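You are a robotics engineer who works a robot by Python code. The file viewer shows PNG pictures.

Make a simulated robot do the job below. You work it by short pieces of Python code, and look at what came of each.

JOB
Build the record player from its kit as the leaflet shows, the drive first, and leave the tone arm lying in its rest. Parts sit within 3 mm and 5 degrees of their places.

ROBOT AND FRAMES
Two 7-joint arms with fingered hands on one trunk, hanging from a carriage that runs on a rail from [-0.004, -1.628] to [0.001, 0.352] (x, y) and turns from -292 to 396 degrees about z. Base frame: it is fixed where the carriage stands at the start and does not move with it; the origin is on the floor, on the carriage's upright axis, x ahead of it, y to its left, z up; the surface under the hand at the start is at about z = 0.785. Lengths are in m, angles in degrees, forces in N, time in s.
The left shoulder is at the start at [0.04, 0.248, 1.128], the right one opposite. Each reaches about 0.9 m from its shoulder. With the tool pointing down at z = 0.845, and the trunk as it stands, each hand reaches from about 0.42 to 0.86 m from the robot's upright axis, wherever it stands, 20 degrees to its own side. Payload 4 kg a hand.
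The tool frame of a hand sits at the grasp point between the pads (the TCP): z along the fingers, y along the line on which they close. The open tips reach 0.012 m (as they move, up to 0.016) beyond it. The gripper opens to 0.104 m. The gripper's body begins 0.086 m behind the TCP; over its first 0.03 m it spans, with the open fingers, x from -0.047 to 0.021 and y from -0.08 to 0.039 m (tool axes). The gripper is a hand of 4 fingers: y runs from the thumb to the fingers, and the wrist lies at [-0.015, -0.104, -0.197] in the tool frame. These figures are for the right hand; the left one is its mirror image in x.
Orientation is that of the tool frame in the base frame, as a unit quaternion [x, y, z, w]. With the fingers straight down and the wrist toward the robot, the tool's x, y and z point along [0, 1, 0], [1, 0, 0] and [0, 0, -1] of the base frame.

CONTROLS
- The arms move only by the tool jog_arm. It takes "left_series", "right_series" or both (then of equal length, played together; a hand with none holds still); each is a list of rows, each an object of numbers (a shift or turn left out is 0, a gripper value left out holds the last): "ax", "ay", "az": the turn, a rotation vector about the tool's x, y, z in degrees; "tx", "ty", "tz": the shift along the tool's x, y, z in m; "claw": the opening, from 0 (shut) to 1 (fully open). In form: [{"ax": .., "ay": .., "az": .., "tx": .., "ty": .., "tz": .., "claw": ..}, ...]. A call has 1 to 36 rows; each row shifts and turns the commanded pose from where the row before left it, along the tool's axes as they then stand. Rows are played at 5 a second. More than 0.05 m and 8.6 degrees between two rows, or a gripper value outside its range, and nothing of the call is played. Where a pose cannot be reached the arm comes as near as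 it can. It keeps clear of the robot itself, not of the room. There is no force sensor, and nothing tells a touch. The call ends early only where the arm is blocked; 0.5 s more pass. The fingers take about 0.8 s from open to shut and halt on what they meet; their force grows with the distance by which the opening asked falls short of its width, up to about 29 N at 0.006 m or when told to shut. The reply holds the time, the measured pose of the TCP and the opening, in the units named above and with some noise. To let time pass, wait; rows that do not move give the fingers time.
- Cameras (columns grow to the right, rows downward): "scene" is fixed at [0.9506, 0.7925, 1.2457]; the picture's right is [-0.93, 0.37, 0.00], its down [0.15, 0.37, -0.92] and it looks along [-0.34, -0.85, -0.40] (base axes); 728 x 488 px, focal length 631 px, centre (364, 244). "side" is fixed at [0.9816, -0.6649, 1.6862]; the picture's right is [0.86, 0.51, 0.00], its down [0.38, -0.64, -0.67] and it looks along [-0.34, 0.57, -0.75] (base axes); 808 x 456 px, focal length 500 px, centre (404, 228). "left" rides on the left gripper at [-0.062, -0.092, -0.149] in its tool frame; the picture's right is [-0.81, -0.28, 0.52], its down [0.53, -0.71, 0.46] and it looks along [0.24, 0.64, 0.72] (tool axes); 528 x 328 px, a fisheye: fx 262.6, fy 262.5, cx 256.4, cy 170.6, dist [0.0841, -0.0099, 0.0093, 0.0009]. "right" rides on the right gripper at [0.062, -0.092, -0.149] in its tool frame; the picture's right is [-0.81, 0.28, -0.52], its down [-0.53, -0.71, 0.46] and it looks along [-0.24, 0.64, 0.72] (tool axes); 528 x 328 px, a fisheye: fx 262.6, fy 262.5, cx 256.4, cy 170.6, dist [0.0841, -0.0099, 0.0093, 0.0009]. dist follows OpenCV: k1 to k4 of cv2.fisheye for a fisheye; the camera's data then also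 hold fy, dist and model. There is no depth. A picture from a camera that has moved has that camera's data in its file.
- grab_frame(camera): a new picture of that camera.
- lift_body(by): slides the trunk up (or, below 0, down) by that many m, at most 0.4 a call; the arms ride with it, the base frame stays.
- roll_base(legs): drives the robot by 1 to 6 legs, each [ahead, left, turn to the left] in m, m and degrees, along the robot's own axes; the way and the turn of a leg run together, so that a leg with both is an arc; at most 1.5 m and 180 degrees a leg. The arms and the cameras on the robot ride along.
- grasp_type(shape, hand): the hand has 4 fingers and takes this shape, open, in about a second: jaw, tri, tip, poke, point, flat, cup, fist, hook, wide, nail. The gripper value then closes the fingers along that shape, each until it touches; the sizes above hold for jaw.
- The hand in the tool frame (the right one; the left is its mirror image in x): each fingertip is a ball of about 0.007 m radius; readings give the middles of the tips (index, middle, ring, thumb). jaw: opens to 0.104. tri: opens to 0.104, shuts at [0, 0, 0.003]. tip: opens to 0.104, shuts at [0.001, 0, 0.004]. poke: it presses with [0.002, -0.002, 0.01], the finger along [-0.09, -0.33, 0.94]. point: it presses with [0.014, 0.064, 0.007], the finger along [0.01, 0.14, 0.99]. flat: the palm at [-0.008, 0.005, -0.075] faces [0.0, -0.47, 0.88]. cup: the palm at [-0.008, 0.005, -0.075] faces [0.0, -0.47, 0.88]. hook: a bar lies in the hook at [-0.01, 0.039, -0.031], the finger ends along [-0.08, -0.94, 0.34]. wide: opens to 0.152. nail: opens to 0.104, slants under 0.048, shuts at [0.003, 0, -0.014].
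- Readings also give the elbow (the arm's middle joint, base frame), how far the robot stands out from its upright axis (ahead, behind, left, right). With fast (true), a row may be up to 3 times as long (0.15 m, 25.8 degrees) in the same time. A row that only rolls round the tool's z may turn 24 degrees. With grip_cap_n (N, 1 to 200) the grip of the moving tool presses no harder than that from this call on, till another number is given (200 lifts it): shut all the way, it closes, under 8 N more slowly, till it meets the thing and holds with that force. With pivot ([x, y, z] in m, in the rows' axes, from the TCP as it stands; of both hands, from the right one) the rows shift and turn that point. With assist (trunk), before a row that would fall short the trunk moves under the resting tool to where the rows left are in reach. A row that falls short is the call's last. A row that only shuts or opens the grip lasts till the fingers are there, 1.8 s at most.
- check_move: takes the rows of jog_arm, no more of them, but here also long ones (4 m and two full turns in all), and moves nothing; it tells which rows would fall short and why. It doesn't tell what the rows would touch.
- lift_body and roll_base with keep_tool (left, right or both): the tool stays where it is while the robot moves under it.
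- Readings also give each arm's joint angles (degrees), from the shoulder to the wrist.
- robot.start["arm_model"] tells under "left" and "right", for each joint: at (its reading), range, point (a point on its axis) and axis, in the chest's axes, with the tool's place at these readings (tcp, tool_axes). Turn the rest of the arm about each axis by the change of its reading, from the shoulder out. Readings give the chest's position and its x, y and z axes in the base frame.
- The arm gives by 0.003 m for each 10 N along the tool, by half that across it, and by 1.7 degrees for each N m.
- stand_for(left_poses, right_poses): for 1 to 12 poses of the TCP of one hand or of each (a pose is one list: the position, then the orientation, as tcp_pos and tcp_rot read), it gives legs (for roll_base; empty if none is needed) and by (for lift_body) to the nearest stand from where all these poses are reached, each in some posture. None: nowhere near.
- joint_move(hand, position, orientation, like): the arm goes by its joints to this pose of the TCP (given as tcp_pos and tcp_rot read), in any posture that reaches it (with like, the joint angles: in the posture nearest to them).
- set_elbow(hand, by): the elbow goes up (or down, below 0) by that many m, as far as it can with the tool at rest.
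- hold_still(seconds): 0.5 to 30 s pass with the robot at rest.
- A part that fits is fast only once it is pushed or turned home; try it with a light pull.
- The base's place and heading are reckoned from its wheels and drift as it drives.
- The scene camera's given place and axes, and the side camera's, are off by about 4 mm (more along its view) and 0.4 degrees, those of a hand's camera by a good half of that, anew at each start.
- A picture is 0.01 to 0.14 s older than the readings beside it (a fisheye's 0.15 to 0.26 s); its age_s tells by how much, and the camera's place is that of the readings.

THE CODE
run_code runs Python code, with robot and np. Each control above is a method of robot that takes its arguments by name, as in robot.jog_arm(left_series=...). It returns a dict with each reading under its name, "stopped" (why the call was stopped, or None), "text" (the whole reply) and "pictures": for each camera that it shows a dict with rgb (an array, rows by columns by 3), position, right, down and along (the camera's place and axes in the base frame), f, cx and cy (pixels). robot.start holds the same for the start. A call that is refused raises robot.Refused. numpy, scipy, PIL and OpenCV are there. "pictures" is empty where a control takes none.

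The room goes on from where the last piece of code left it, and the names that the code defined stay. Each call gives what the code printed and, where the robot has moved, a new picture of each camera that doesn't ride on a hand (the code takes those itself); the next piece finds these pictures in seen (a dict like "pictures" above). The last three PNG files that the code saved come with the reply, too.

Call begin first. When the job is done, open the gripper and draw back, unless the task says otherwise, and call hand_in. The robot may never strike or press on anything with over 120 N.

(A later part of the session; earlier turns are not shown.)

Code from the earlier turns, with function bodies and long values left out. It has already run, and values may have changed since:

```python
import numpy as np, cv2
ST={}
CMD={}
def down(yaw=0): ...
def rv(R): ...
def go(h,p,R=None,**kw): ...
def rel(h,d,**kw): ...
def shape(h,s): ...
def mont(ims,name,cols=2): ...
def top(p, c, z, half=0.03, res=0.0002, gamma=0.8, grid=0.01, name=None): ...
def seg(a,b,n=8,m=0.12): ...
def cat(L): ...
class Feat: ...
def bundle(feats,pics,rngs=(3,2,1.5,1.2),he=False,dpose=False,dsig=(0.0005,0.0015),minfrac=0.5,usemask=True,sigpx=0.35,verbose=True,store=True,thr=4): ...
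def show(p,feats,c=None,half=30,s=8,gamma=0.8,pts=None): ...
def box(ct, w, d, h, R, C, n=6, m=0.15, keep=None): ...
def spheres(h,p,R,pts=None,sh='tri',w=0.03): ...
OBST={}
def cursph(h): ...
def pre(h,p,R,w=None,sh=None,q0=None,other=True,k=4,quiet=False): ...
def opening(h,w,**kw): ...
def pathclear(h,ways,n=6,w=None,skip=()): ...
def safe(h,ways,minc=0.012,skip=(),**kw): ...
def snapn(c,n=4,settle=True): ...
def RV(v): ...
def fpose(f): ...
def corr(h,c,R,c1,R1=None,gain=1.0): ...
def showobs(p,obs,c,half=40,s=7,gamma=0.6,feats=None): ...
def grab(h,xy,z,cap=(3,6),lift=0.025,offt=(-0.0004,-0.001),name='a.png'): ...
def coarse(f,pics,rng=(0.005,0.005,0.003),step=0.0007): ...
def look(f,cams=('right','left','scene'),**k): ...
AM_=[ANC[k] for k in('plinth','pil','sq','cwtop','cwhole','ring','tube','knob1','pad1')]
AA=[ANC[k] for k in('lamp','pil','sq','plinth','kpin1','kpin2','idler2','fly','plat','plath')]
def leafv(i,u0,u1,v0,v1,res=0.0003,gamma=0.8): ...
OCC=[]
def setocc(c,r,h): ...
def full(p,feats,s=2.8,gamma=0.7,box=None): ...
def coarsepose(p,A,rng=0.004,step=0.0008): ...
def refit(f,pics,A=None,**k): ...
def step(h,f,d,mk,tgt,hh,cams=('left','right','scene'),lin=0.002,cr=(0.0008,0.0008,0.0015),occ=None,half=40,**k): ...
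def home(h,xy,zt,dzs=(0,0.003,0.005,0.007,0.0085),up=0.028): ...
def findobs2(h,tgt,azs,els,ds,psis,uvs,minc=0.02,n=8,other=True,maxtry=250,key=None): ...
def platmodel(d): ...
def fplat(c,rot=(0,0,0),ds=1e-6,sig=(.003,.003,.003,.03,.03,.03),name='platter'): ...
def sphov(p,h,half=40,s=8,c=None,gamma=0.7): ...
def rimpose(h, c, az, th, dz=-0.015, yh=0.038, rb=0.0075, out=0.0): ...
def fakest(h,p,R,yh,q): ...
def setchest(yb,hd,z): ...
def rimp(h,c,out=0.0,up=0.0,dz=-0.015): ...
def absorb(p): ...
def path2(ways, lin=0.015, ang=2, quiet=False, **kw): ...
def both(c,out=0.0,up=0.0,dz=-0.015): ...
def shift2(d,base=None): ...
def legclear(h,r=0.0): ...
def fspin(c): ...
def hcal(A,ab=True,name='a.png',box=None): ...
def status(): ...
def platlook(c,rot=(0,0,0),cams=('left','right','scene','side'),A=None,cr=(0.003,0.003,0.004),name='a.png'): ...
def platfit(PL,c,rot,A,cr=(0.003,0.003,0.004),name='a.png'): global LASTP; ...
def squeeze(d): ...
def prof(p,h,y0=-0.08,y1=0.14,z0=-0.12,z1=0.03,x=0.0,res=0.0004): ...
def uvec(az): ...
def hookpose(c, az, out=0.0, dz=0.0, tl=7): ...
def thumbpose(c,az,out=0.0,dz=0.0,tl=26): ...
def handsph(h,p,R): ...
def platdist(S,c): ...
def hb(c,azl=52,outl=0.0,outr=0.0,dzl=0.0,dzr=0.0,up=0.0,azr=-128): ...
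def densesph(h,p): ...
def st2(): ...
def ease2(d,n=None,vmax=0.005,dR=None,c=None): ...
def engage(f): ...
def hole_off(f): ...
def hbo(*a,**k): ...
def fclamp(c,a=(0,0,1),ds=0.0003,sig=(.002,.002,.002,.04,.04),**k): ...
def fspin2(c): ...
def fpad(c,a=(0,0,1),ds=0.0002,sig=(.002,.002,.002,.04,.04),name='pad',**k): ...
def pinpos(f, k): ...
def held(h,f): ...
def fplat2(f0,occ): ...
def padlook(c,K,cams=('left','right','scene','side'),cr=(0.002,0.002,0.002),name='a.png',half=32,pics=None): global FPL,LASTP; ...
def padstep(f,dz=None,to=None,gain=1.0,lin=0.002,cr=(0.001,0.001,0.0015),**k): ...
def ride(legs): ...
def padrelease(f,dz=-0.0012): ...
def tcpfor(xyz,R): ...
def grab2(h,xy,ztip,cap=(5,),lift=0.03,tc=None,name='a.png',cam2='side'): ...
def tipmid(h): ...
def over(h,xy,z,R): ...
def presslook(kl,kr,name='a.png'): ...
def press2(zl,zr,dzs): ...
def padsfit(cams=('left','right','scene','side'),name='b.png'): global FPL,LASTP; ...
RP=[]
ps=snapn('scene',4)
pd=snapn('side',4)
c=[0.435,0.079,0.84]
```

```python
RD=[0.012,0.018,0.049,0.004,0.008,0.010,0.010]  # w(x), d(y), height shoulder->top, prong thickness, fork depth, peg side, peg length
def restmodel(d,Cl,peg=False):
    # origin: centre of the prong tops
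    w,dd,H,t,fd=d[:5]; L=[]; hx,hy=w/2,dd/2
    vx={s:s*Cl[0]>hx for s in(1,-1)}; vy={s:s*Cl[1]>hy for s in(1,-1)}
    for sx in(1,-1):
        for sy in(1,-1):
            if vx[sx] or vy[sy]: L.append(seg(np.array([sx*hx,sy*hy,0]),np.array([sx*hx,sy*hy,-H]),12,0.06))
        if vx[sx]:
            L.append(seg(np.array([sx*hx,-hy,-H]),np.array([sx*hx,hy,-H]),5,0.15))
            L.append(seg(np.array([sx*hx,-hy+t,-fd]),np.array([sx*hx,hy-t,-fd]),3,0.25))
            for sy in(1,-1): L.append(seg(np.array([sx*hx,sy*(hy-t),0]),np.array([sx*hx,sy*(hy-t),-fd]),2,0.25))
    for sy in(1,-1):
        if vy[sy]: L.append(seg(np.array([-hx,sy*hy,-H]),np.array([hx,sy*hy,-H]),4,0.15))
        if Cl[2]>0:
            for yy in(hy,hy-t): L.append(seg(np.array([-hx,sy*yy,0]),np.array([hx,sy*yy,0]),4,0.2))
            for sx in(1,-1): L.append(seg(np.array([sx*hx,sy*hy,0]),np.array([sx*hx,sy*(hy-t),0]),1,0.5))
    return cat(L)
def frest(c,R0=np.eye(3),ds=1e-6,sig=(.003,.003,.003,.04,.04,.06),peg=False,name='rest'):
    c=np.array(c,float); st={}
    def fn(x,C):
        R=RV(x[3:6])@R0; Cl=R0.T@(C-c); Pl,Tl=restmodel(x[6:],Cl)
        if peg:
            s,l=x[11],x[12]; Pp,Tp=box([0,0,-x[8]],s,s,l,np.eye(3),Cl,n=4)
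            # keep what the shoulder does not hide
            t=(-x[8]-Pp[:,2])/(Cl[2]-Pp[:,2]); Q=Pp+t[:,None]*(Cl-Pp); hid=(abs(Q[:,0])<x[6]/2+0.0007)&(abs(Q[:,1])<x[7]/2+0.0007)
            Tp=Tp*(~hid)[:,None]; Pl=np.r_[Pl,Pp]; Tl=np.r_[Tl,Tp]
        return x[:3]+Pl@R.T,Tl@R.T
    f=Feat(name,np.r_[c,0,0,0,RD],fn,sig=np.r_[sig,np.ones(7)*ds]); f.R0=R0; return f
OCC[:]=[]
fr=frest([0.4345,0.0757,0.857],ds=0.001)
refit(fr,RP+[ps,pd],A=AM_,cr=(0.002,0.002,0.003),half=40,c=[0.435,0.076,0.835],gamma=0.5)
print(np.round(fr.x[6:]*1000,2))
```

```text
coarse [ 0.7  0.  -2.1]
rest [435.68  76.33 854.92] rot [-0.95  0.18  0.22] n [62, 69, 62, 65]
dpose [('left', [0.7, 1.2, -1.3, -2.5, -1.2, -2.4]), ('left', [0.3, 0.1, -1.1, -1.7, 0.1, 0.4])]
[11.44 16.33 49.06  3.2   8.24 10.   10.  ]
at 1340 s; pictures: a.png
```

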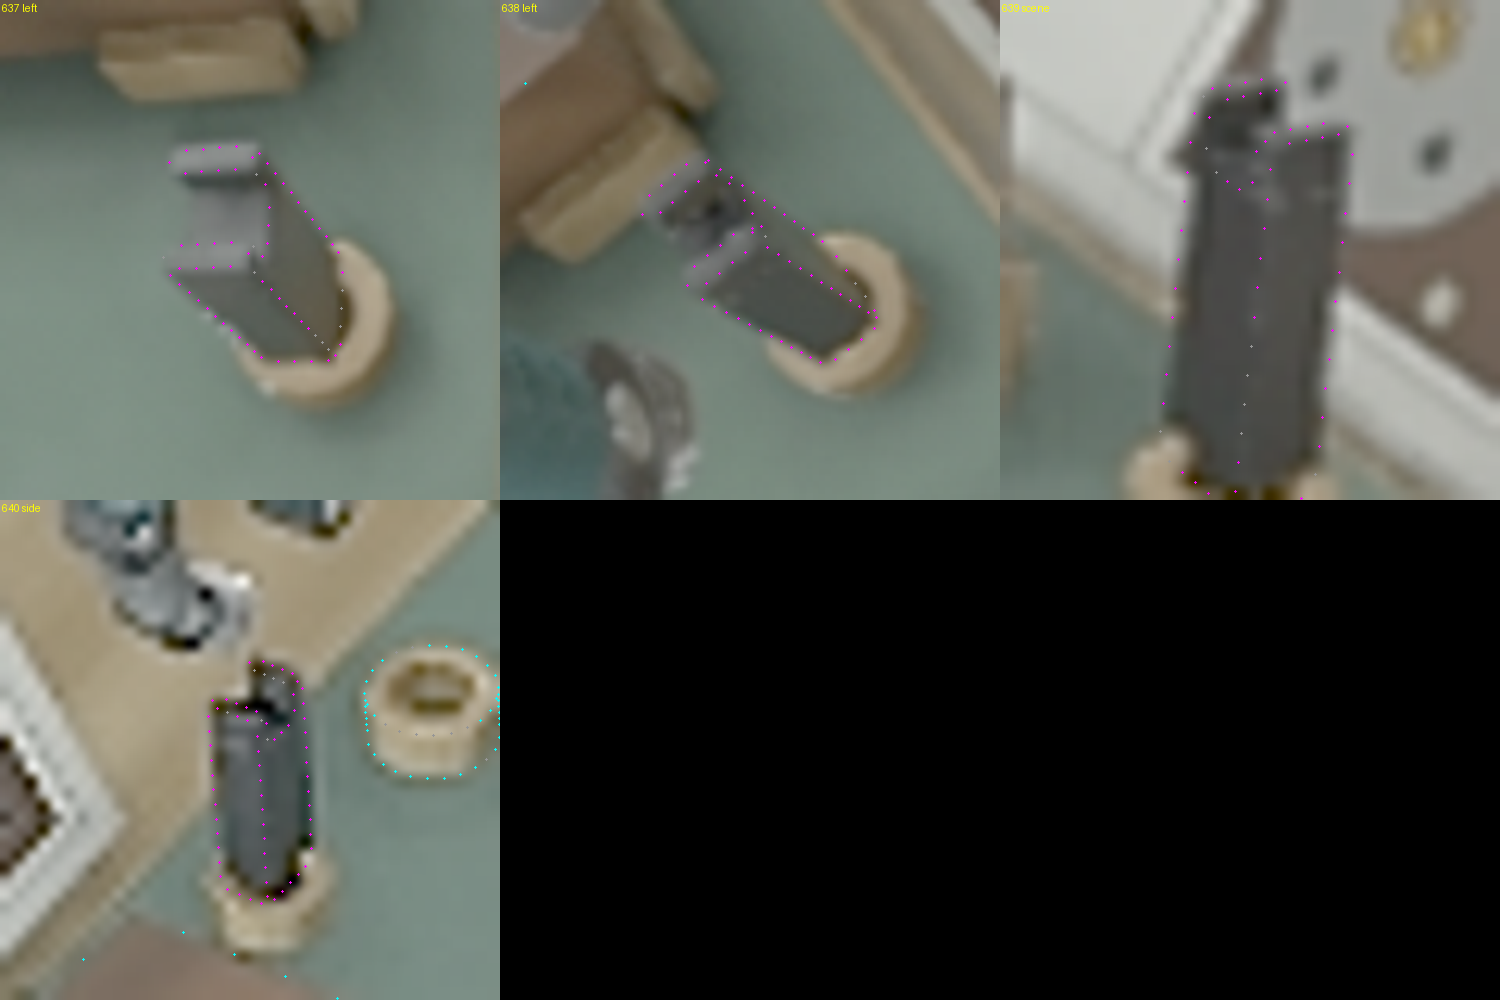

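```python
RD[:5]=[0.0116,0.0164,0.049,0.0033,0.0082]
OBST['rest']=(0.4357,0.0763,0.009,0.79,0.855)
R=down(0); opening('left',0.03)
pre('left',[0.4357,0.0763,0.8415],R)
safe('left',[([0.45,0.085,0.91],down(-50)),([0.4357,0.0763,0.90],R),([0.4357,0.0763,0.875],R,0.01)],minc=0.008,lin=0.02,ang=5)
fr=frest(fr.x[:3])
look(fr,cams=('left','scene','side'),A=AM_,cr=(0.002,0.002,0.002),half=40,c=[0.435,0.076,0.835],gamma=0.5)
```

```text
Traceback (most recent call last):
  File "code240", line 4, in <module>
    R=down(0); opening('left',0.03)
ValueError: matmul: Input operand 1 has a mismatch in its core dimension 0, with gufunc signature (n?,k),(k,m?)->(n?,m?) (size 7 is different from 3)
at 1340 s; pictures: none, as the robot has not moved
```

```python
RSD=[0.0116,0.0164,0.049,0.0033,0.0082,0.010,0.010]
RD=np.array([[0,1,0],[1,0,0],[0,0,-1.]]).T
print(down(0),down(-100)-CMD['left'][1])
import types,dis
used={}
def gl(code):
    s={i.argval for i in dis.get_instructions(code) if i.opname=='LOAD_GLOBAL'}
    for k in code.co_consts:
        if isinstance(k,types.CodeType): s|=gl(k)
    return s
for k,v in list(globals().items()):
    if isinstance(v,types.FunctionType) and v.__globals__ is globals():
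        for n_ in gl(v.__code__):
            if n_ in globals() and not callable(globals()[n_]) and not isinstance(globals()[n_],types.ModuleType): used.setdefault(n_,[]).append(k)
print({k:v[:4] for k,v in used.items()})
```

```text
[[ 0.  1.  0.]
 [ 1.  0.  0.]
 [ 0.  0. -1.]] [[0. 0. 0.]
 [0. 0. 0.]
 [0. 0. 0.]]
{'ST': ['upd', 'pose', 'rep', 'grip'], 'CMD': ['sync', 'rep', 'path', 'rel'], 'RD': ['down', 'frest'], 'robot': ['path', 'chk', 'grip', 'shape'], 'AM': ['fk', 'ik', 'findobs', 'findobs2'], 'LF_O': ['leafd', 'clear', 'leafv'], 'LF_Y': ['leafd', 'clear', 'leafv'], 'LF_X': ['leafd', 'clear', 'leafv'], 'PICS': ['_snap', 'best', 'pic'], 'HE': ['cam', 'sethe', 'bundle', 'campose'], 'MASK': ['blob', 'bundle'], 'HE0': ['sethe'], 'FE': ['add', 'plinthcheck'], 'OBST': ['clear'], 'AA': ['refit', '_refit0', 'padlook', 'padsfit'], 'PLH': ['plinthcheck'], 'FLYD': ['ffly'], 'LAMPD': ['flamp'], 'KNOBD': ['fknob', 'kpred'], 'KB': ['kpred'], 'OCC': ['hidew', 'setocc', 'platlook', 'padlook'], 'PLD': ['fplat', 'rimpose', 'pinpos'], 'YH': ['rimp'], 'THS': ['rimp'], 'AZS': ['rimp'], 'U': ['status', 'squeeze'], 'V': ['status'], 'AN': ['platlook'], 'HT': ['hookpose', 'handsph', 'engage'], 'TT': ['thumbpose', 'handsph', 'engage'], 'LASTP': ['engage'], 'SP': ['hole_off'], 'OFF': ['hbo'], 'CLD': ['fclamp'], 'PADD': ['fpad', 'padlook'], 'FPL': ['padlook', 'presslook', 'padsfit'], 'PLACED': ['padlook'], 'K': ['padstep', 'padrelease'], 'tipc': ['tcpfor', 'grab2'], 'PP': ['presslook', 'padsfit']}
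at 1340 s; pictures: none, as the robot has not moved
```

```python
def frest(c,R0=np.eye(3),ds=1e-6,sig=(.003,.003,.003,.04,.04,.06),peg=False,name='rest'):
    c=np.array(c,float)
    def fn(x,C):
        R=RV(x[3:6])@R0; Cl=R0.T@(C-c); Pl,Tl=restmodel(x[6:],Cl)
        if peg:
            s,l=x[11],x[12]; Pp,Tp=box([0,0,-x[8]],s,s,l,np.eye(3),Cl,n=4)
            P0,_=box([0,0,-RSD[2]],RSD[5],RSD[5],RSD[6],np.eye(3),Cl,n=4)
            if len(P0)!=len(Pp): Pp,Tp=box([0,0,-RSD[2]],RSD[5],RSD[5],RSD[6],np.eye(3),Cl,n=4)
            t=(-RSD[2]-P0[:,2])/(Cl[2]-P0[:,2]); Q=P0+t[:,None]*(Cl-P0); hid=(abs(Q[:,0])<RSD[0]/2+0.0007)&(abs(Q[:,1])<RSD[1]/2+0.0007)
            Tp=Tp*(~hid)[:,None]; Pl=np.r_[Pl,Pp]; Tl=np.r_[Tl,Tp]
        return x[:3]+Pl@R.T,Tl@R.T
    f=Feat(name,np.r_[c,0,0,0,RSD],fn,sig=np.r_[sig,np.ones(7)*ds]); f.R0=R0; return f
OBST['rest']=(0.4357,0.0763,0.009,0.79,0.855)
R=down(0); opening('left',0.03)
pre('left',[0.4357,0.0763,0.8415],R,k=6)
safe('left',[([0.45,0.085,0.91],down(-50)),([0.4357,0.0763,0.90],R),([0.4357,0.0763,0.875],R,0.01)],minc=0.008,lin=0.02,ang=5)
fr=frest(fr.x[:3])
look(fr,cams=('left','scene','side'),A=AM_,cr=(0.002,0.002,0.002),half=40,c=[0.435,0.076,0.835],gamma=0.5)
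```

```text
left width 0.0315 tips [[-0.0083, 0.0224, 0.0037], [0.009, 0.022, 0.0034], [0.0253, -0.0066, -0.0556], [-0.0007, -0.0221, 0.0031]] None
pre left [ 26.  50. -59. 125.  13. -76.  67.] err 0.0000 0.0 | rest 6, leaf 16, plinth 33, mat 35, table 45, ring 45
path left ikerr 0.0000 [ 49.  55. -79. 129.  21. -76.  78.] rest 14, leaf 37, plinth 45, mat 68
left p [0.4377 0.0765 0.8741] err mm [ 2.   0.2 -0.9] rot [-0.1 -0.2 -0.2] w 0.0315 elb [0.2037, 0.4153, 1.1152] J [50.8, 55.4, -81.4, 128.6, 21.5, -75.4, 79.0] chz 1.2472
coarse [0.  0.  0.7]
rest [435.98  76.42 855.39] rot [ 0.25 -0.23  0.21] n [57, 59, 57]
dpose [('left', [-0.6, 0.7, -0.3, 0.8, -0.9, -2.2])]
at 1347 s; pictures: scene, side, a.png
```

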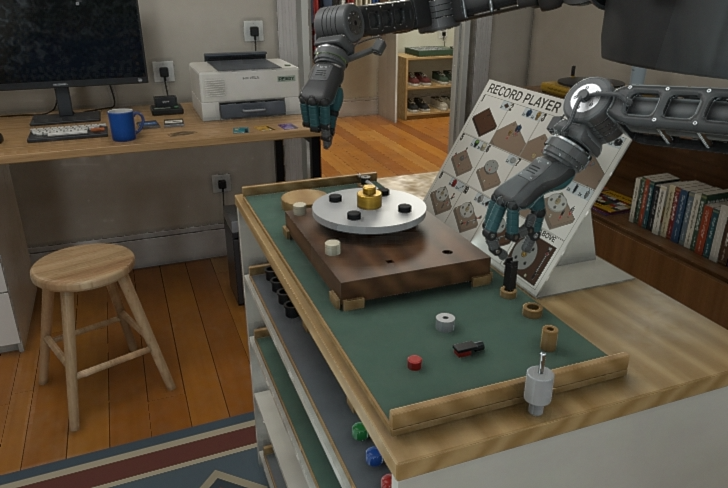

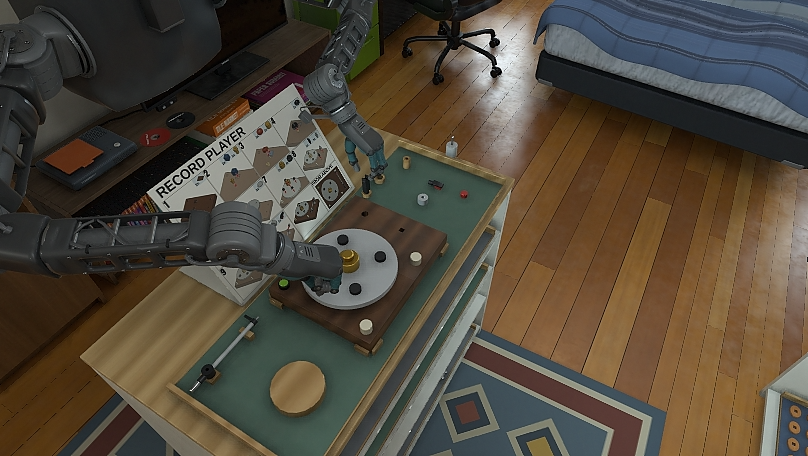

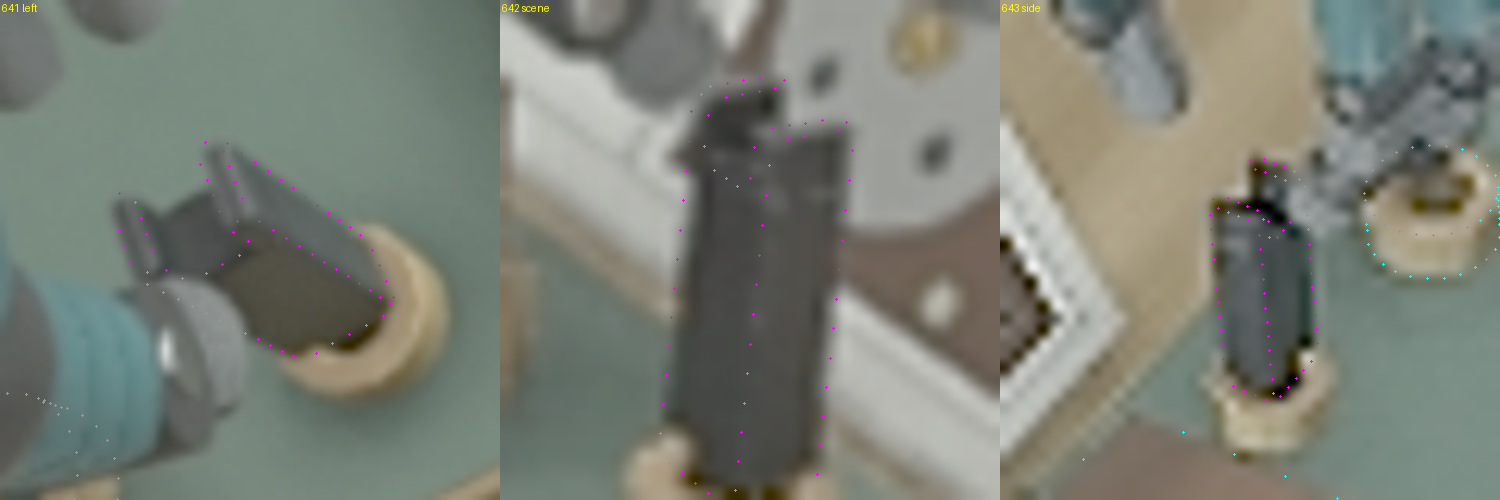

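```python
absorb(LASTP[0]); orest=OBST.pop('rest')
print(pathclear('left',[([0.4359,0.0764,0.8425],None)]))
grab('left',(0.4359,0.0764),0.8425,cap=(3,7),lift=0.03,offt=(0.0002,0.0))
```

```text
path left ikerr 0.0000 [ 48.  54. -83. 125.  18. -73.  80.] leaf 20, plinth 33, mat 36, table 46
0.02049464665661902
left p [0.4383 0.0753 0.8434] err mm [ 2.4 -0.9  0.9] rot [-0.1 -0.2 -0. ] w 0.0315 elb [0.203, 0.4139, 1.1109] J [49.3, 54.1, -84.1, 125.2, 17.8, -72.5, 80.8] chz 1.2471
left width 0.006 tips [[-0.0092, 0.0079, 0.0048], [0.0081, 0.009, 0.004], [0.0251, -0.0067, -0.0593], [-0.0001, -0.0143, 0.0023]] None
left width 0.005 tips [[-0.0087, 0.0084, 0.004], [0.0081, 0.009, 0.004], [0.0248, -0.0045, -0.0635], [-0.0007, -0.0129, 0.0028]] None
left p [0.4371 0.0745 0.8735] err mm [ 1.2 -1.7  1. ] rot [-0.1 -0.2 -0. ] w 0.0059 elb [0.2051, 0.4164, 1.1148] J [51.1, 55.2, -81.9, 128.4, 21.4, -75.4, 79.3] chz 1.2471
0.0059 [[-0.0081, 0.0081, 0.0052], [0.0081, 0.009, 0.004], [0.0253, -0.0047, -0.064], [0.0004, -0.013, 0.0032]]
at 1354 s; pictures: scene, side, a.png
```

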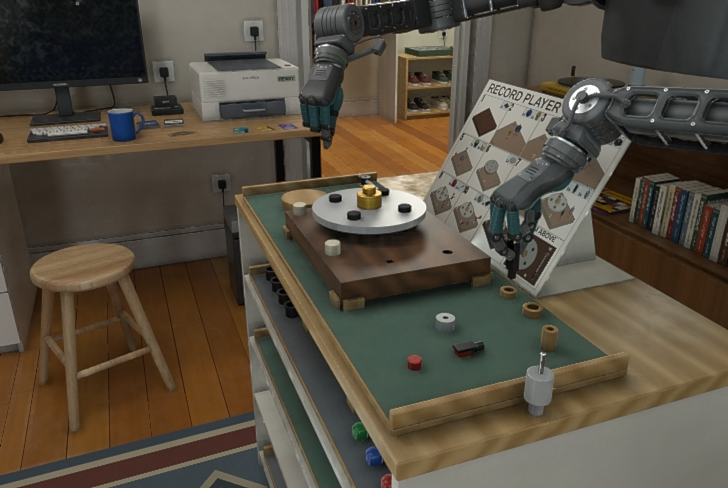

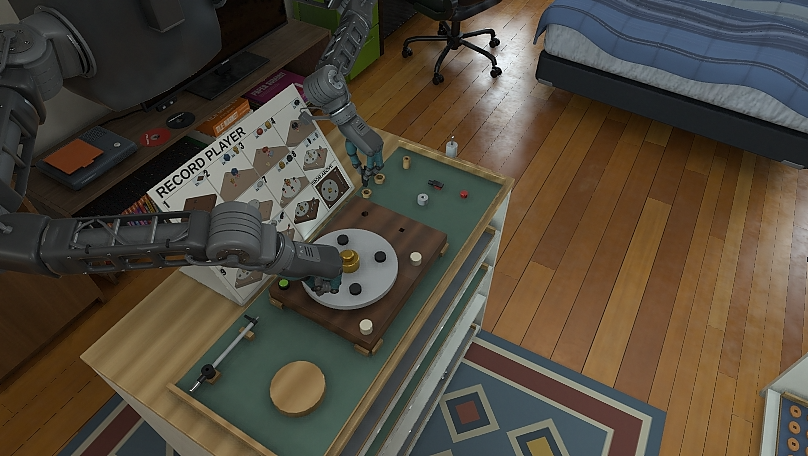

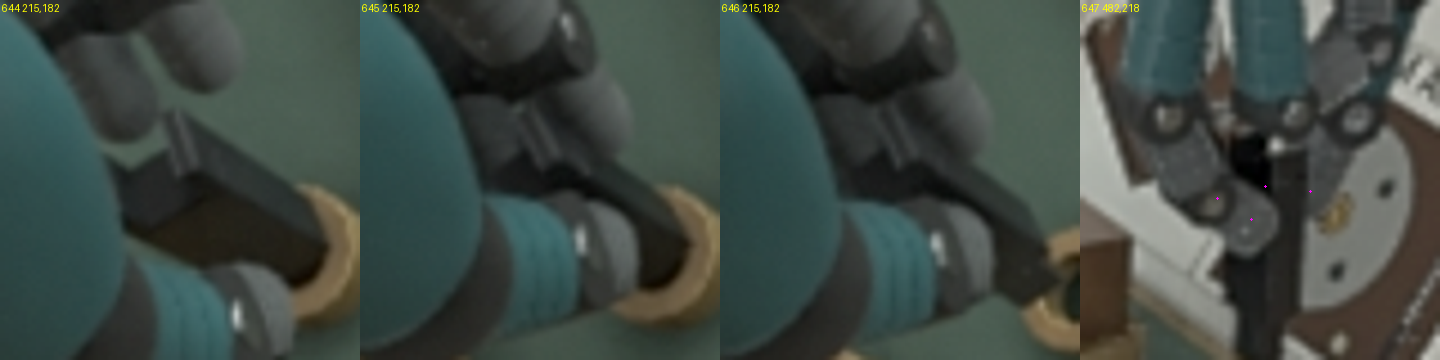

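```python
SQ=np.array([0.59306,-0.01604,0.8385]); PIL=np.array([0.49314,-0.01584,0.8385])
R=CMD['left'][1]
safe('left',[([0.437,0.076,0.91],None),([0.52,0.05,0.91],None),([SQ[0],SQ[1],0.91],None)],minc=0.01,lin=0.012)
shape('right','fist')
s,c_=pre('left',[SQ[0],SQ[1],0.875],R,other=False); O=np.r_[spheres('left',np.array([SQ[0],SQ[1],0.875]),R,s[3],'tri',0.03),cursph('left')]
OB=findobs2('right',SQ+[0,0,0.015],[-110,-95,-80,-65,-50,-35],[22,30,38],[0.16,0.2,0.24],[-60,-30,0,30],[(330,170),(380,200),(300,110),(400,140),(260,80)],minc=0.018,n=10,other=O,maxtry=150)
```

```text
path left ikerr 0.0000 [ 63.  30. -78.  96.  33. -75.  68.] leaf 39, plinth 47, platter 59, ring 71
left p [ 0.5954 -0.0162  0.9106] err mm [ 2.3 -0.2  0.6] rot [-0.1 -0.  -0. ] w 0.0056 elb [0.3058, 0.3001, 1.1142] J [62.2, 29.2, -77.1, 95.4, 32.2, -74.6, 67.3] chz 1.2481
right fist 0.0001 [[0.0056, -0.0044, -0.0569], [-0.0101, -0.0063, -0.0553], [-0.0248, -0.0095, -0.0579], [0.0208, 0.0213, -0.0192]] None
pre left [ 60.  29. -79.  93.  29. -71.  69.] err 0.0000 0.0 | plinth 25, platter 49, knobA 59, mat 68
4
0 (-80, 38, 0.24, (260, 80), -30) [ 0.6922 -0.0898  0.8742] [  70.    1.  -70.   29.   94.  -66. -111.] knobA 20, other 24, platter 24
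at 1360 s; pictures: scene, side
```

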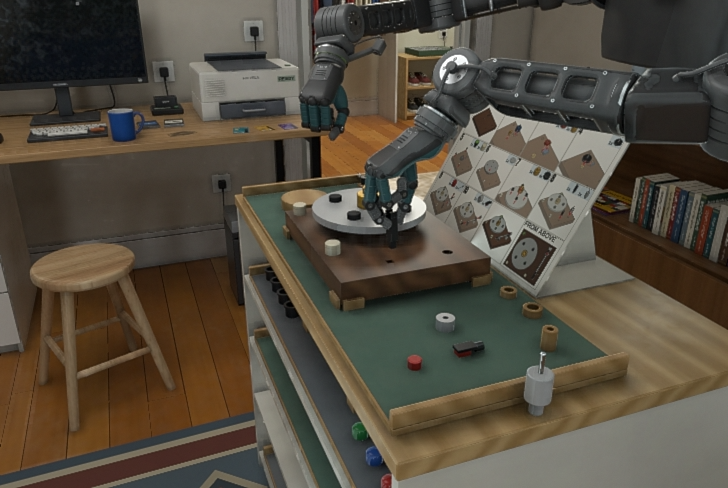

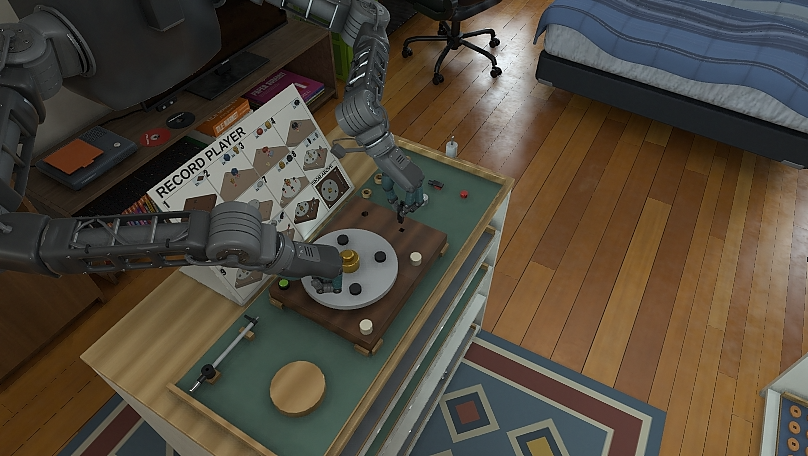

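```python
OB=findobs2('right',SQ+[0,0,0.015],[-100,-85,-70,-55,-40],[20,27,34],[0.22,0.26,0.30],[-60,-40,-20,0,20],[(330,170),(380,200),(300,110),(400,140),(260,80),(440,200),(200,90)],minc=0.022,n=10,other=O,maxtry=200)
```

```text
219
0 (-100, 20, 0.26, (200, 90), -60) [ 0.664  -0.116   0.9192] [  44.   29.  -53.   77.  102.  -38. -118.] padK0 31, platter 40, clampA 40
1 (-100, 20, 0.3, (200, 90), -40) [ 0.6613 -0.1647  0.903 ] [  47.   32.  -53.   73.  105.  -44. -102.] clampA 28, padK3 31, padK0 32
2 (-85, 20, 0.3, (200, 90), -40) [ 0.6974 -0.142   0.903 ] [  58.   15.  -49.   39.  111.  -66. -125.] leaf 28, platter 34, padK0 46
3 (-100, 20, 0.3, (200, 90), -60) [ 0.6575 -0.153   0.9329] [  43.   34.  -50.   81.  104.  -40. -118.] clampA 33, padK0 46, platter 54
4 (-85, 20, 0.3, (200, 90), -60) [ 0.6907 -0.1317  0.9329] [  52.   20.  -46.   54.  111.  -62. -139.] leaf 24, padK0 53, platter 54
5 (-100, 27, 0.26, (200, 90), -40) [ 0.6687 -0.1227  0.9009] [ 55.  28. -63.  70.  97. -41. -91.] padK0 26, platter 31, clampA 44
6 (-85, 20, 0.3, (260, 80), -60) [ 0.6971 -0.1394  0.9107] [  54.   23.  -55.   60.  104.  -54. -139.] platter 29, padK0 35, leaf 38
7 (-85, 27, 0.26, (200, 90), -40) [ 0.6937 -0.0995  0.9009] [  60.   13.  -56.   44.  106.  -61. -117.] leaf 30, platter 38, padK0 44
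8 (-100, 27, 0.26, (200, 90), -60) [ 0.6655 -0.1075  0.9292] [  53.   30.  -63.   78.   96.  -36. -106.] other 37, padK0 44, platter 51
9 (-100, 27, 0.3, (200, 90), -20) [ 0.6546 -0.1711  0.8907] [ 55.  31. -62.  68. 101. -48. -76.] platter 26, padK3 29, padK0 30
at 1360 s; pictures: none, as the robot has not moved
```

```python
p_,R_=OB[8]
safe('right',[([0.65,-0.22,0.97],R_),(p_+[0,0,0.03],R_),(p_,R_,0.015)],minc=0.02,lin=0.025,ang=5)
go('left',[SQ[0]+0.001,SQ[1],0.897],lin=0.006)
OCC[:]=[(0.5636,-0.1783,0.103,0.858,0.874)]
top0=CMD['left'][0]+[-0.002,0,0.0125]
fr=frest(top0,peg=True,sig=(.003,.003,.003,.06,.06,.06))
PL_=[snapn(c,4,settle=(i==0)) for i,c in enumerate(('left','right','scene','side'))]
mont([show(p,[fr],c=top0-[0,0,0.035],half=50 if p['cam'] in('left','right') else 32,s=5 if p['cam'] in('left','right') else 7.8,gamma=0.5) for p in PL_[:3]],'a.png',3)
```

```text
path right ikerr 0.0000 [  55.   31.  -66.   78.   98.  -35. -106.] other 38, padK0 44, platter 51, clampA 54
right p [ 0.6671 -0.1065  0.9308] err mm [1.6 1.  1.6] rot [ 0.4 -0.1  0.1] w 0.0001 elb [0.2914, -0.4739, 1.0931] J [55.7, 31.1, -66.7, 78.2, 98.9, -34.3, -106.0] chz 1.2458
left p [ 0.5948 -0.0159  0.8969] err mm [ 0.7  0.1 -0.1] rot [-0.1 -0.  -0. ] w 0.0061 elb [0.3063, 0.2982, 1.1135] J [62.2, 29.1, -78.5, 94.4, 31.9, -73.1, 68.2] chz 1.2458
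at 1367 s; pictures: scene, side, a.png
```

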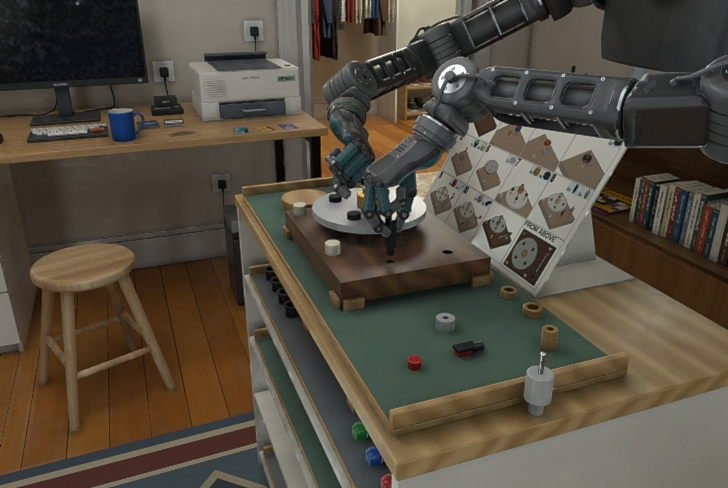

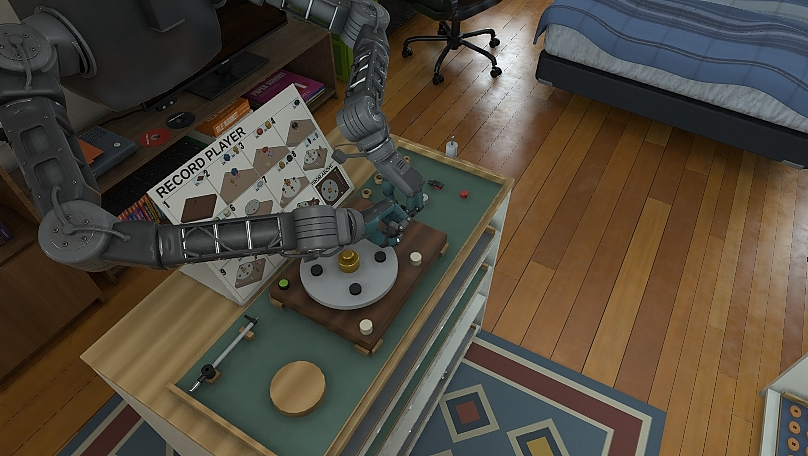

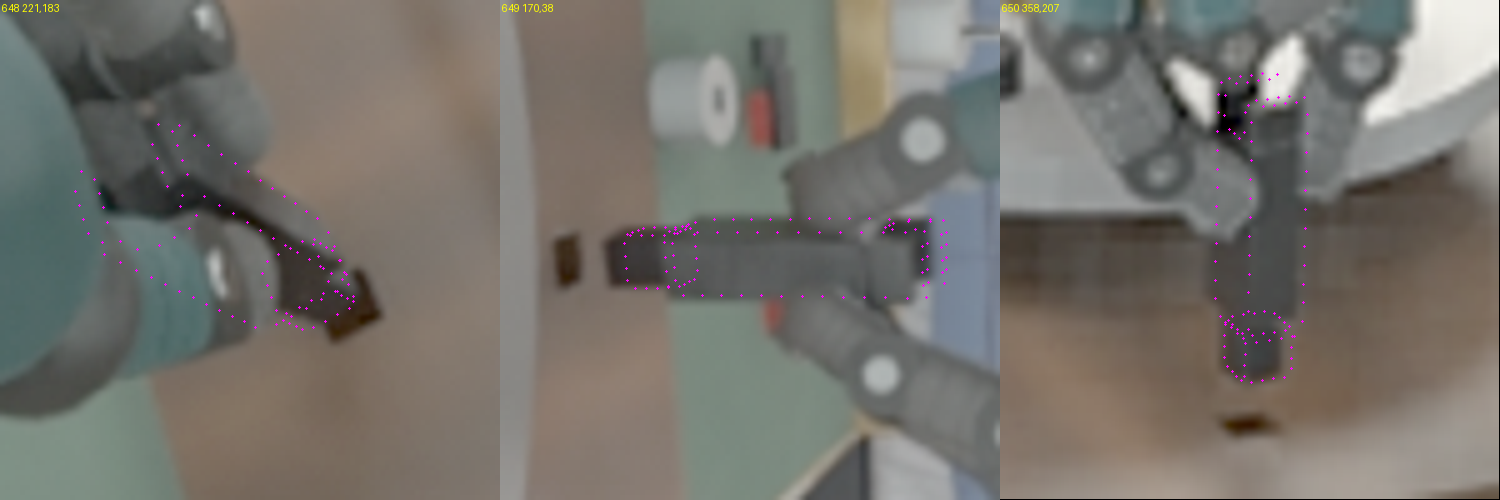

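```python
def restfit(c,R0=np.eye(3),ds=1e-6,pics=None,cr=(0.002,0.002,0.003),name='a.png',A=None):
    global LASTP
    A=AA if A is None else A
    P=pics or [snapn(cm,4,settle=(i==0)) for i,cm in enumerate(('left','right','scene'))]; LASTP=P
    f=frest(c,R0,ds=ds,peg=True,sig=(.003,.003,.003,.04,.04,.04))
    for p in P: coarsepose(p,A)
    bundle(A,P,rngs=(3,2,1.5),dpose=True,minfrac=0.1,thr=2.5,verbose=False)
    if cr is not None: coarse(f,P,cr,0.0005)
    obs=bundle([f]+A,P,rngs=(2,1.5,1.2),dpose=True,minfrac=0.08,thr=2.5,verbose=False)
    t,R=fpose(f); b=t-R[:,2]*(f.x[8]+f.x[12]); f.b=b
    print('top',np.round(t*1000,2),'rot',np.round(rv(R),2),'peg tip-hole',np.round((b-SQ)*1000,2),'dims',np.round(f.x[6:]*1000,1),[int(o[4].sum()) for o in obs if o[1] is f],[(p['cam'],np.round(p['dpose'][:3]*1000,1).tolist()) for p in P if p['cam'] in('left','right')])
    if name: mont([showobs(p,obs,t-[0,0,0.04],45 if p['cam'] in('left','right') else 28,250/45 if p['cam'] in('left','right') else 250/28,gamma=0.5,feats=[f]) for p in P],name,3)
    return f
RSD[6]=0.012
fr=restfit(top0-[0,0,0.002],ds=0.001,pics=PL_[:3])
```

```text
top [593.63 -16.05 909.89] rot [-1.22  0.86  6.77] peg tip-hole [-0.25 -1.34 11.49] dims [11.4 15.9 46.6  2.9  7.4  9.1 13.3] [51, 68, 58] [('left', [-0.1, -0.4, 0.9]), ('right', [1.0, 1.2, 2.3])]
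at 1367 s; pictures: a.png
```

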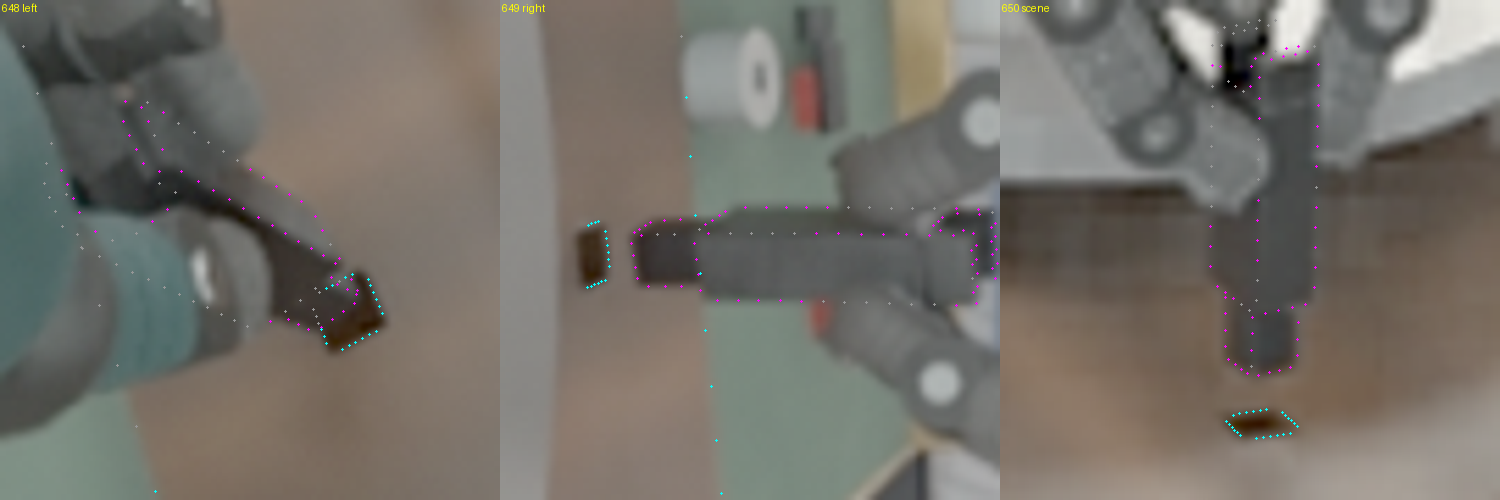

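```python
RSD[:]=[0.0115,0.016,0.0465,0.003,0.0075,0.0093,0.0134]
t,Rf=fpose(fr); fr=restfit(t,Rf,ds=0.0004,pics=PL_[:3],name=None)
t,Rf=fpose(fr); L=fr.x[8]+fr.x[12]
t1=SQ+[0,0,L+0.006]
pn,Rn=corr('left',t,Rf,t1,np.eye(3))
go('left',pn,Rn,lin=0.003,ang=2)
fr=restfit(t1,ds=0.0003)
```

```text
top [593.68 -15.71 909.84] rot [-1.65  0.96  7.73] peg tip-hole [-0.27 -1.46 11.47] dims [11.3 15.9 46.5  3.1  7.5  9.1 13.4] [51, 75, 56] [('left', [-0.1, -0.5, 0.9]), ('right', [1.0, 1.2, 2.3])]
left p [ 0.5944 -0.0165  0.8914] err mm [ 0.8 -0.4 -0.2] rot [ 0.1  0.4 -0. ] w 0.0061 elb [0.3032, 0.3014, 1.1138] J [62.4, 30.4, -79.7, 94.7, 32.7, -68.6, 61.1] chz 1.2458
top [593.23 -15.58 904.3 ] rot [ 0.12  0.19 -0.17] peg tip-hole [-0.03  0.59  5.3 ] dims [11.4 15.6 46.7  2.8  7.5  9.2 13.8] [49, 70, 66] [('left', [0.2, 0.4, 0.3]), ('right', [0.8, 1.1, 2.4])]
at 1369 s; pictures: scene, side, a.png
```

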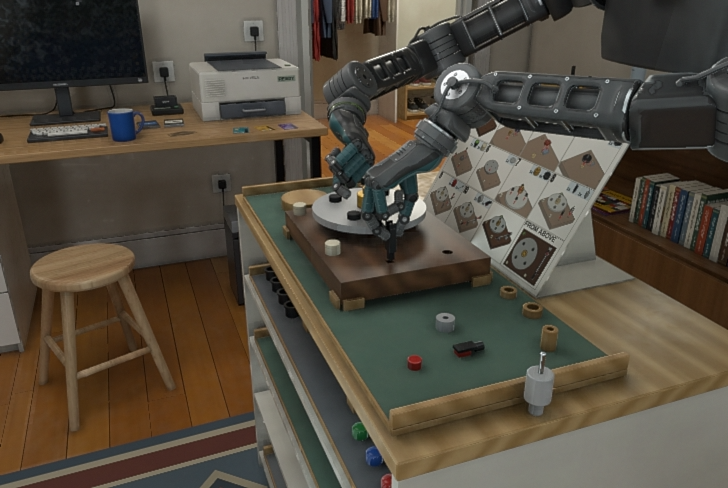

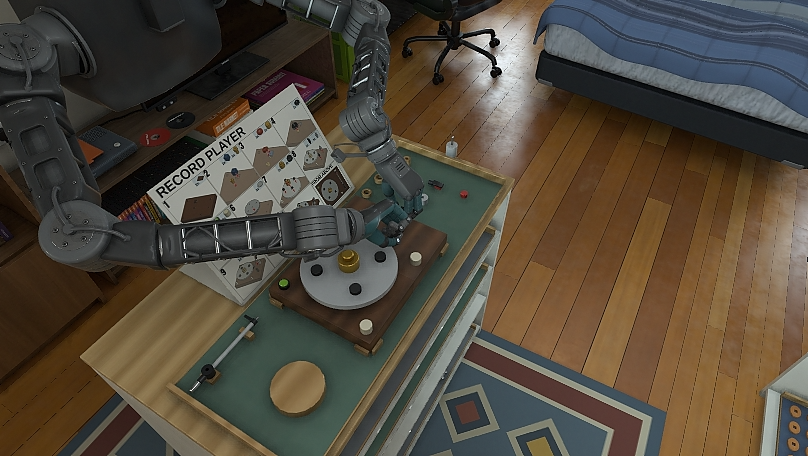

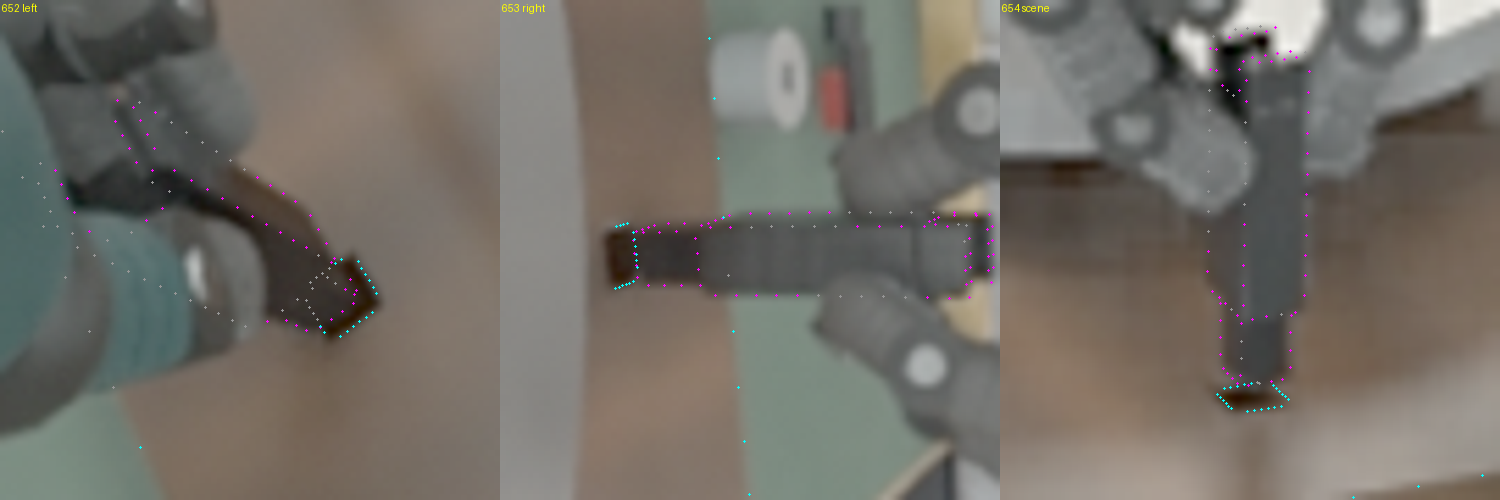

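```python
RSD[:]=[0.0115,0.0158,0.0466,0.003,0.0075,0.0092,0.0136]
rel('left',[0,-0.0005,0],quiet=True); rel('left',[0,0,-0.0093],lin=0.001)
AN2=[a for a in AA if 'sq' not in a.name]; print([a.name for a in AA])
fr=restfit(fr.x[:3]+[0,-0.0005,-0.0093],A=AN2,cr=(0.001,0.001,0.004)); print(ST['left_fingertips'])
```

```text
left p [ 0.5954 -0.017   0.886 ] err mm [ 1.8 -0.4  3.7] rot [-0.1  0.1  0.2] w 0.0062 elb [0.3016, 0.3044, 1.1092] J [61.8, 30.0, -79.8, 93.9, 32.1, -67.9, 61.3] chz 1.2459
['Apil', 'Asq', 'Aplinth', 'AknobA', 'AknobB', 'AlampA']
top [595.29 -16.4  899.21] rot [-0.34  1.14 -0.24] peg tip-hole [ 1.03 -0.71  0.53] dims [11.5 15.8 46.6  3.   7.5  9.2 13.6] [29, 68, 62] [('left', [1.5, 0.0, 3.6]), ('right', [1.5, 1.8, 2.0])]
[[-0.0083, 0.0066, 0.0041], [0.0095, 0.0083, 0.0032], [0.0255, -0.0044, -0.0655], [0.0001, -0.0125, 0.0033]]
at 1372 s; pictures: scene, side, a.png
```

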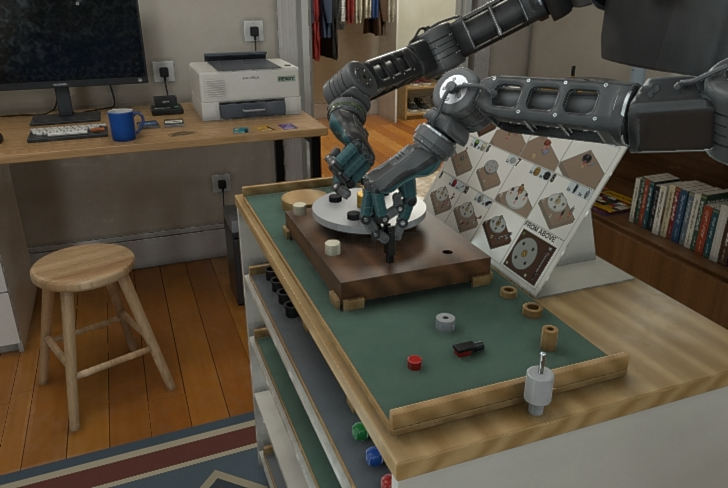

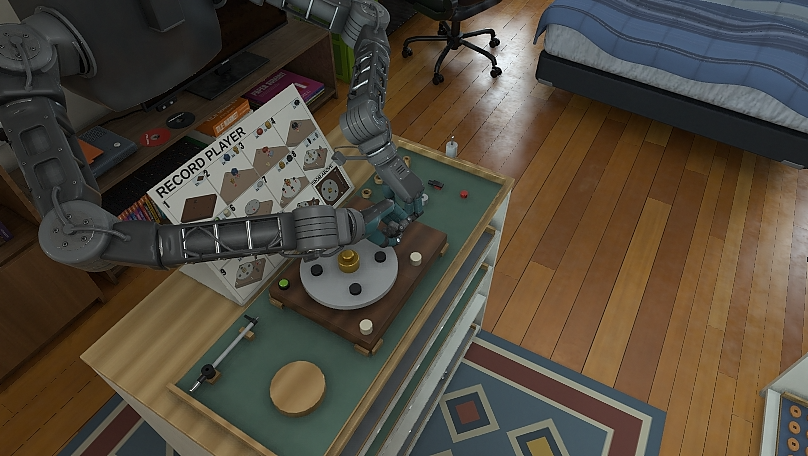

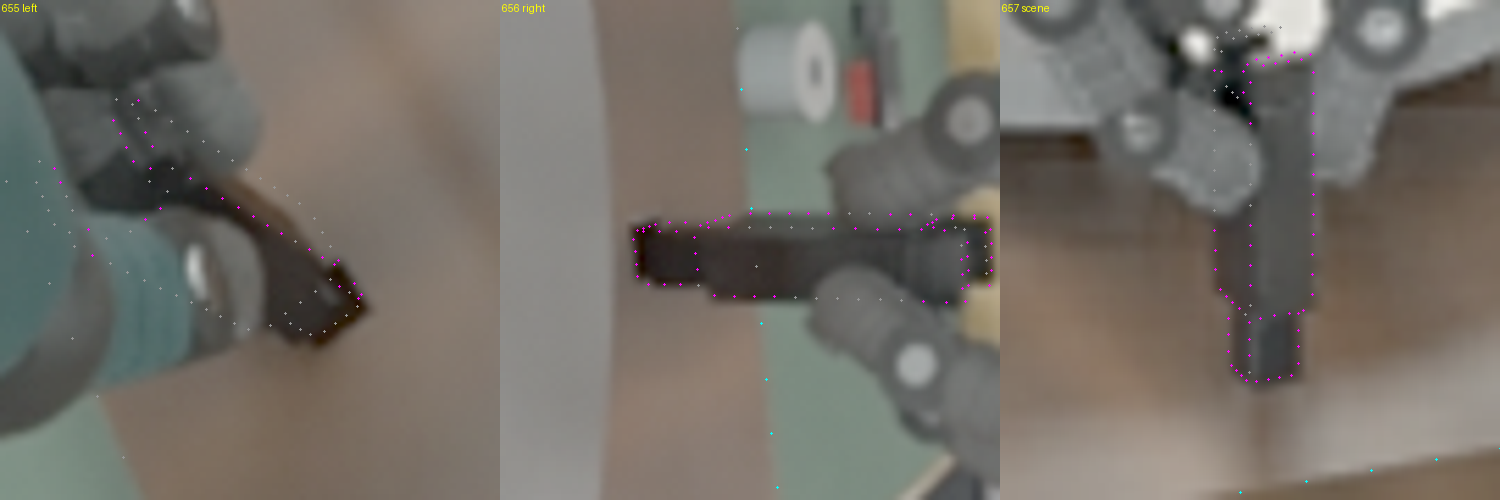

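```python
rel('left',[0,0,0.0065],lin=0.001,quiet=True); rel('left',[-0.0006,0.0003,0],quiet=True); rel('left',[0,0,-0.001],lin=0.001)
fr=restfit(SQ+[0,0,RSD[2]+RSD[6]+0.0018],cr=(0.001,0.001,0.002))
fr2=restfit(fr.x[:3],A=AN2,cr=None,name=None)
```

```text
left p [ 0.594  -0.0155  0.8898] err mm [1.  0.8 2. ] rot [-0.   0.4 -0. ] w 0.006 elb [0.3017, 0.3065, 1.112] J [61.9, 30.3, -79.6, 94.4, 32.4, -68.3, 61.1] chz 1.2458
top [593.99 -14.89 900.87] rot [ 1.17 -0.1   4.47] peg tip-hole [0.99 2.38 2.18] dims [11.5 15.8 46.6  3.   7.5  9.2 13.6] [45, 68, 66] [('left', [0.6, 0.7, 0.7]), ('right', [1.0, 1.3, 2.4])]
top [594.27 -14.94 900.76] rot [1.47 0.11 3.75] peg tip-hole [1.05 2.65 2.08] dims [11.5 15.8 46.6  3.   7.5  9.2 13.6] [44, 71, 66] [('left', [0.8, 0.7, 0.5]), ('right', [1.1, 1.5, 2.1])]
at 1375 s; pictures: scene, side, a.png
```

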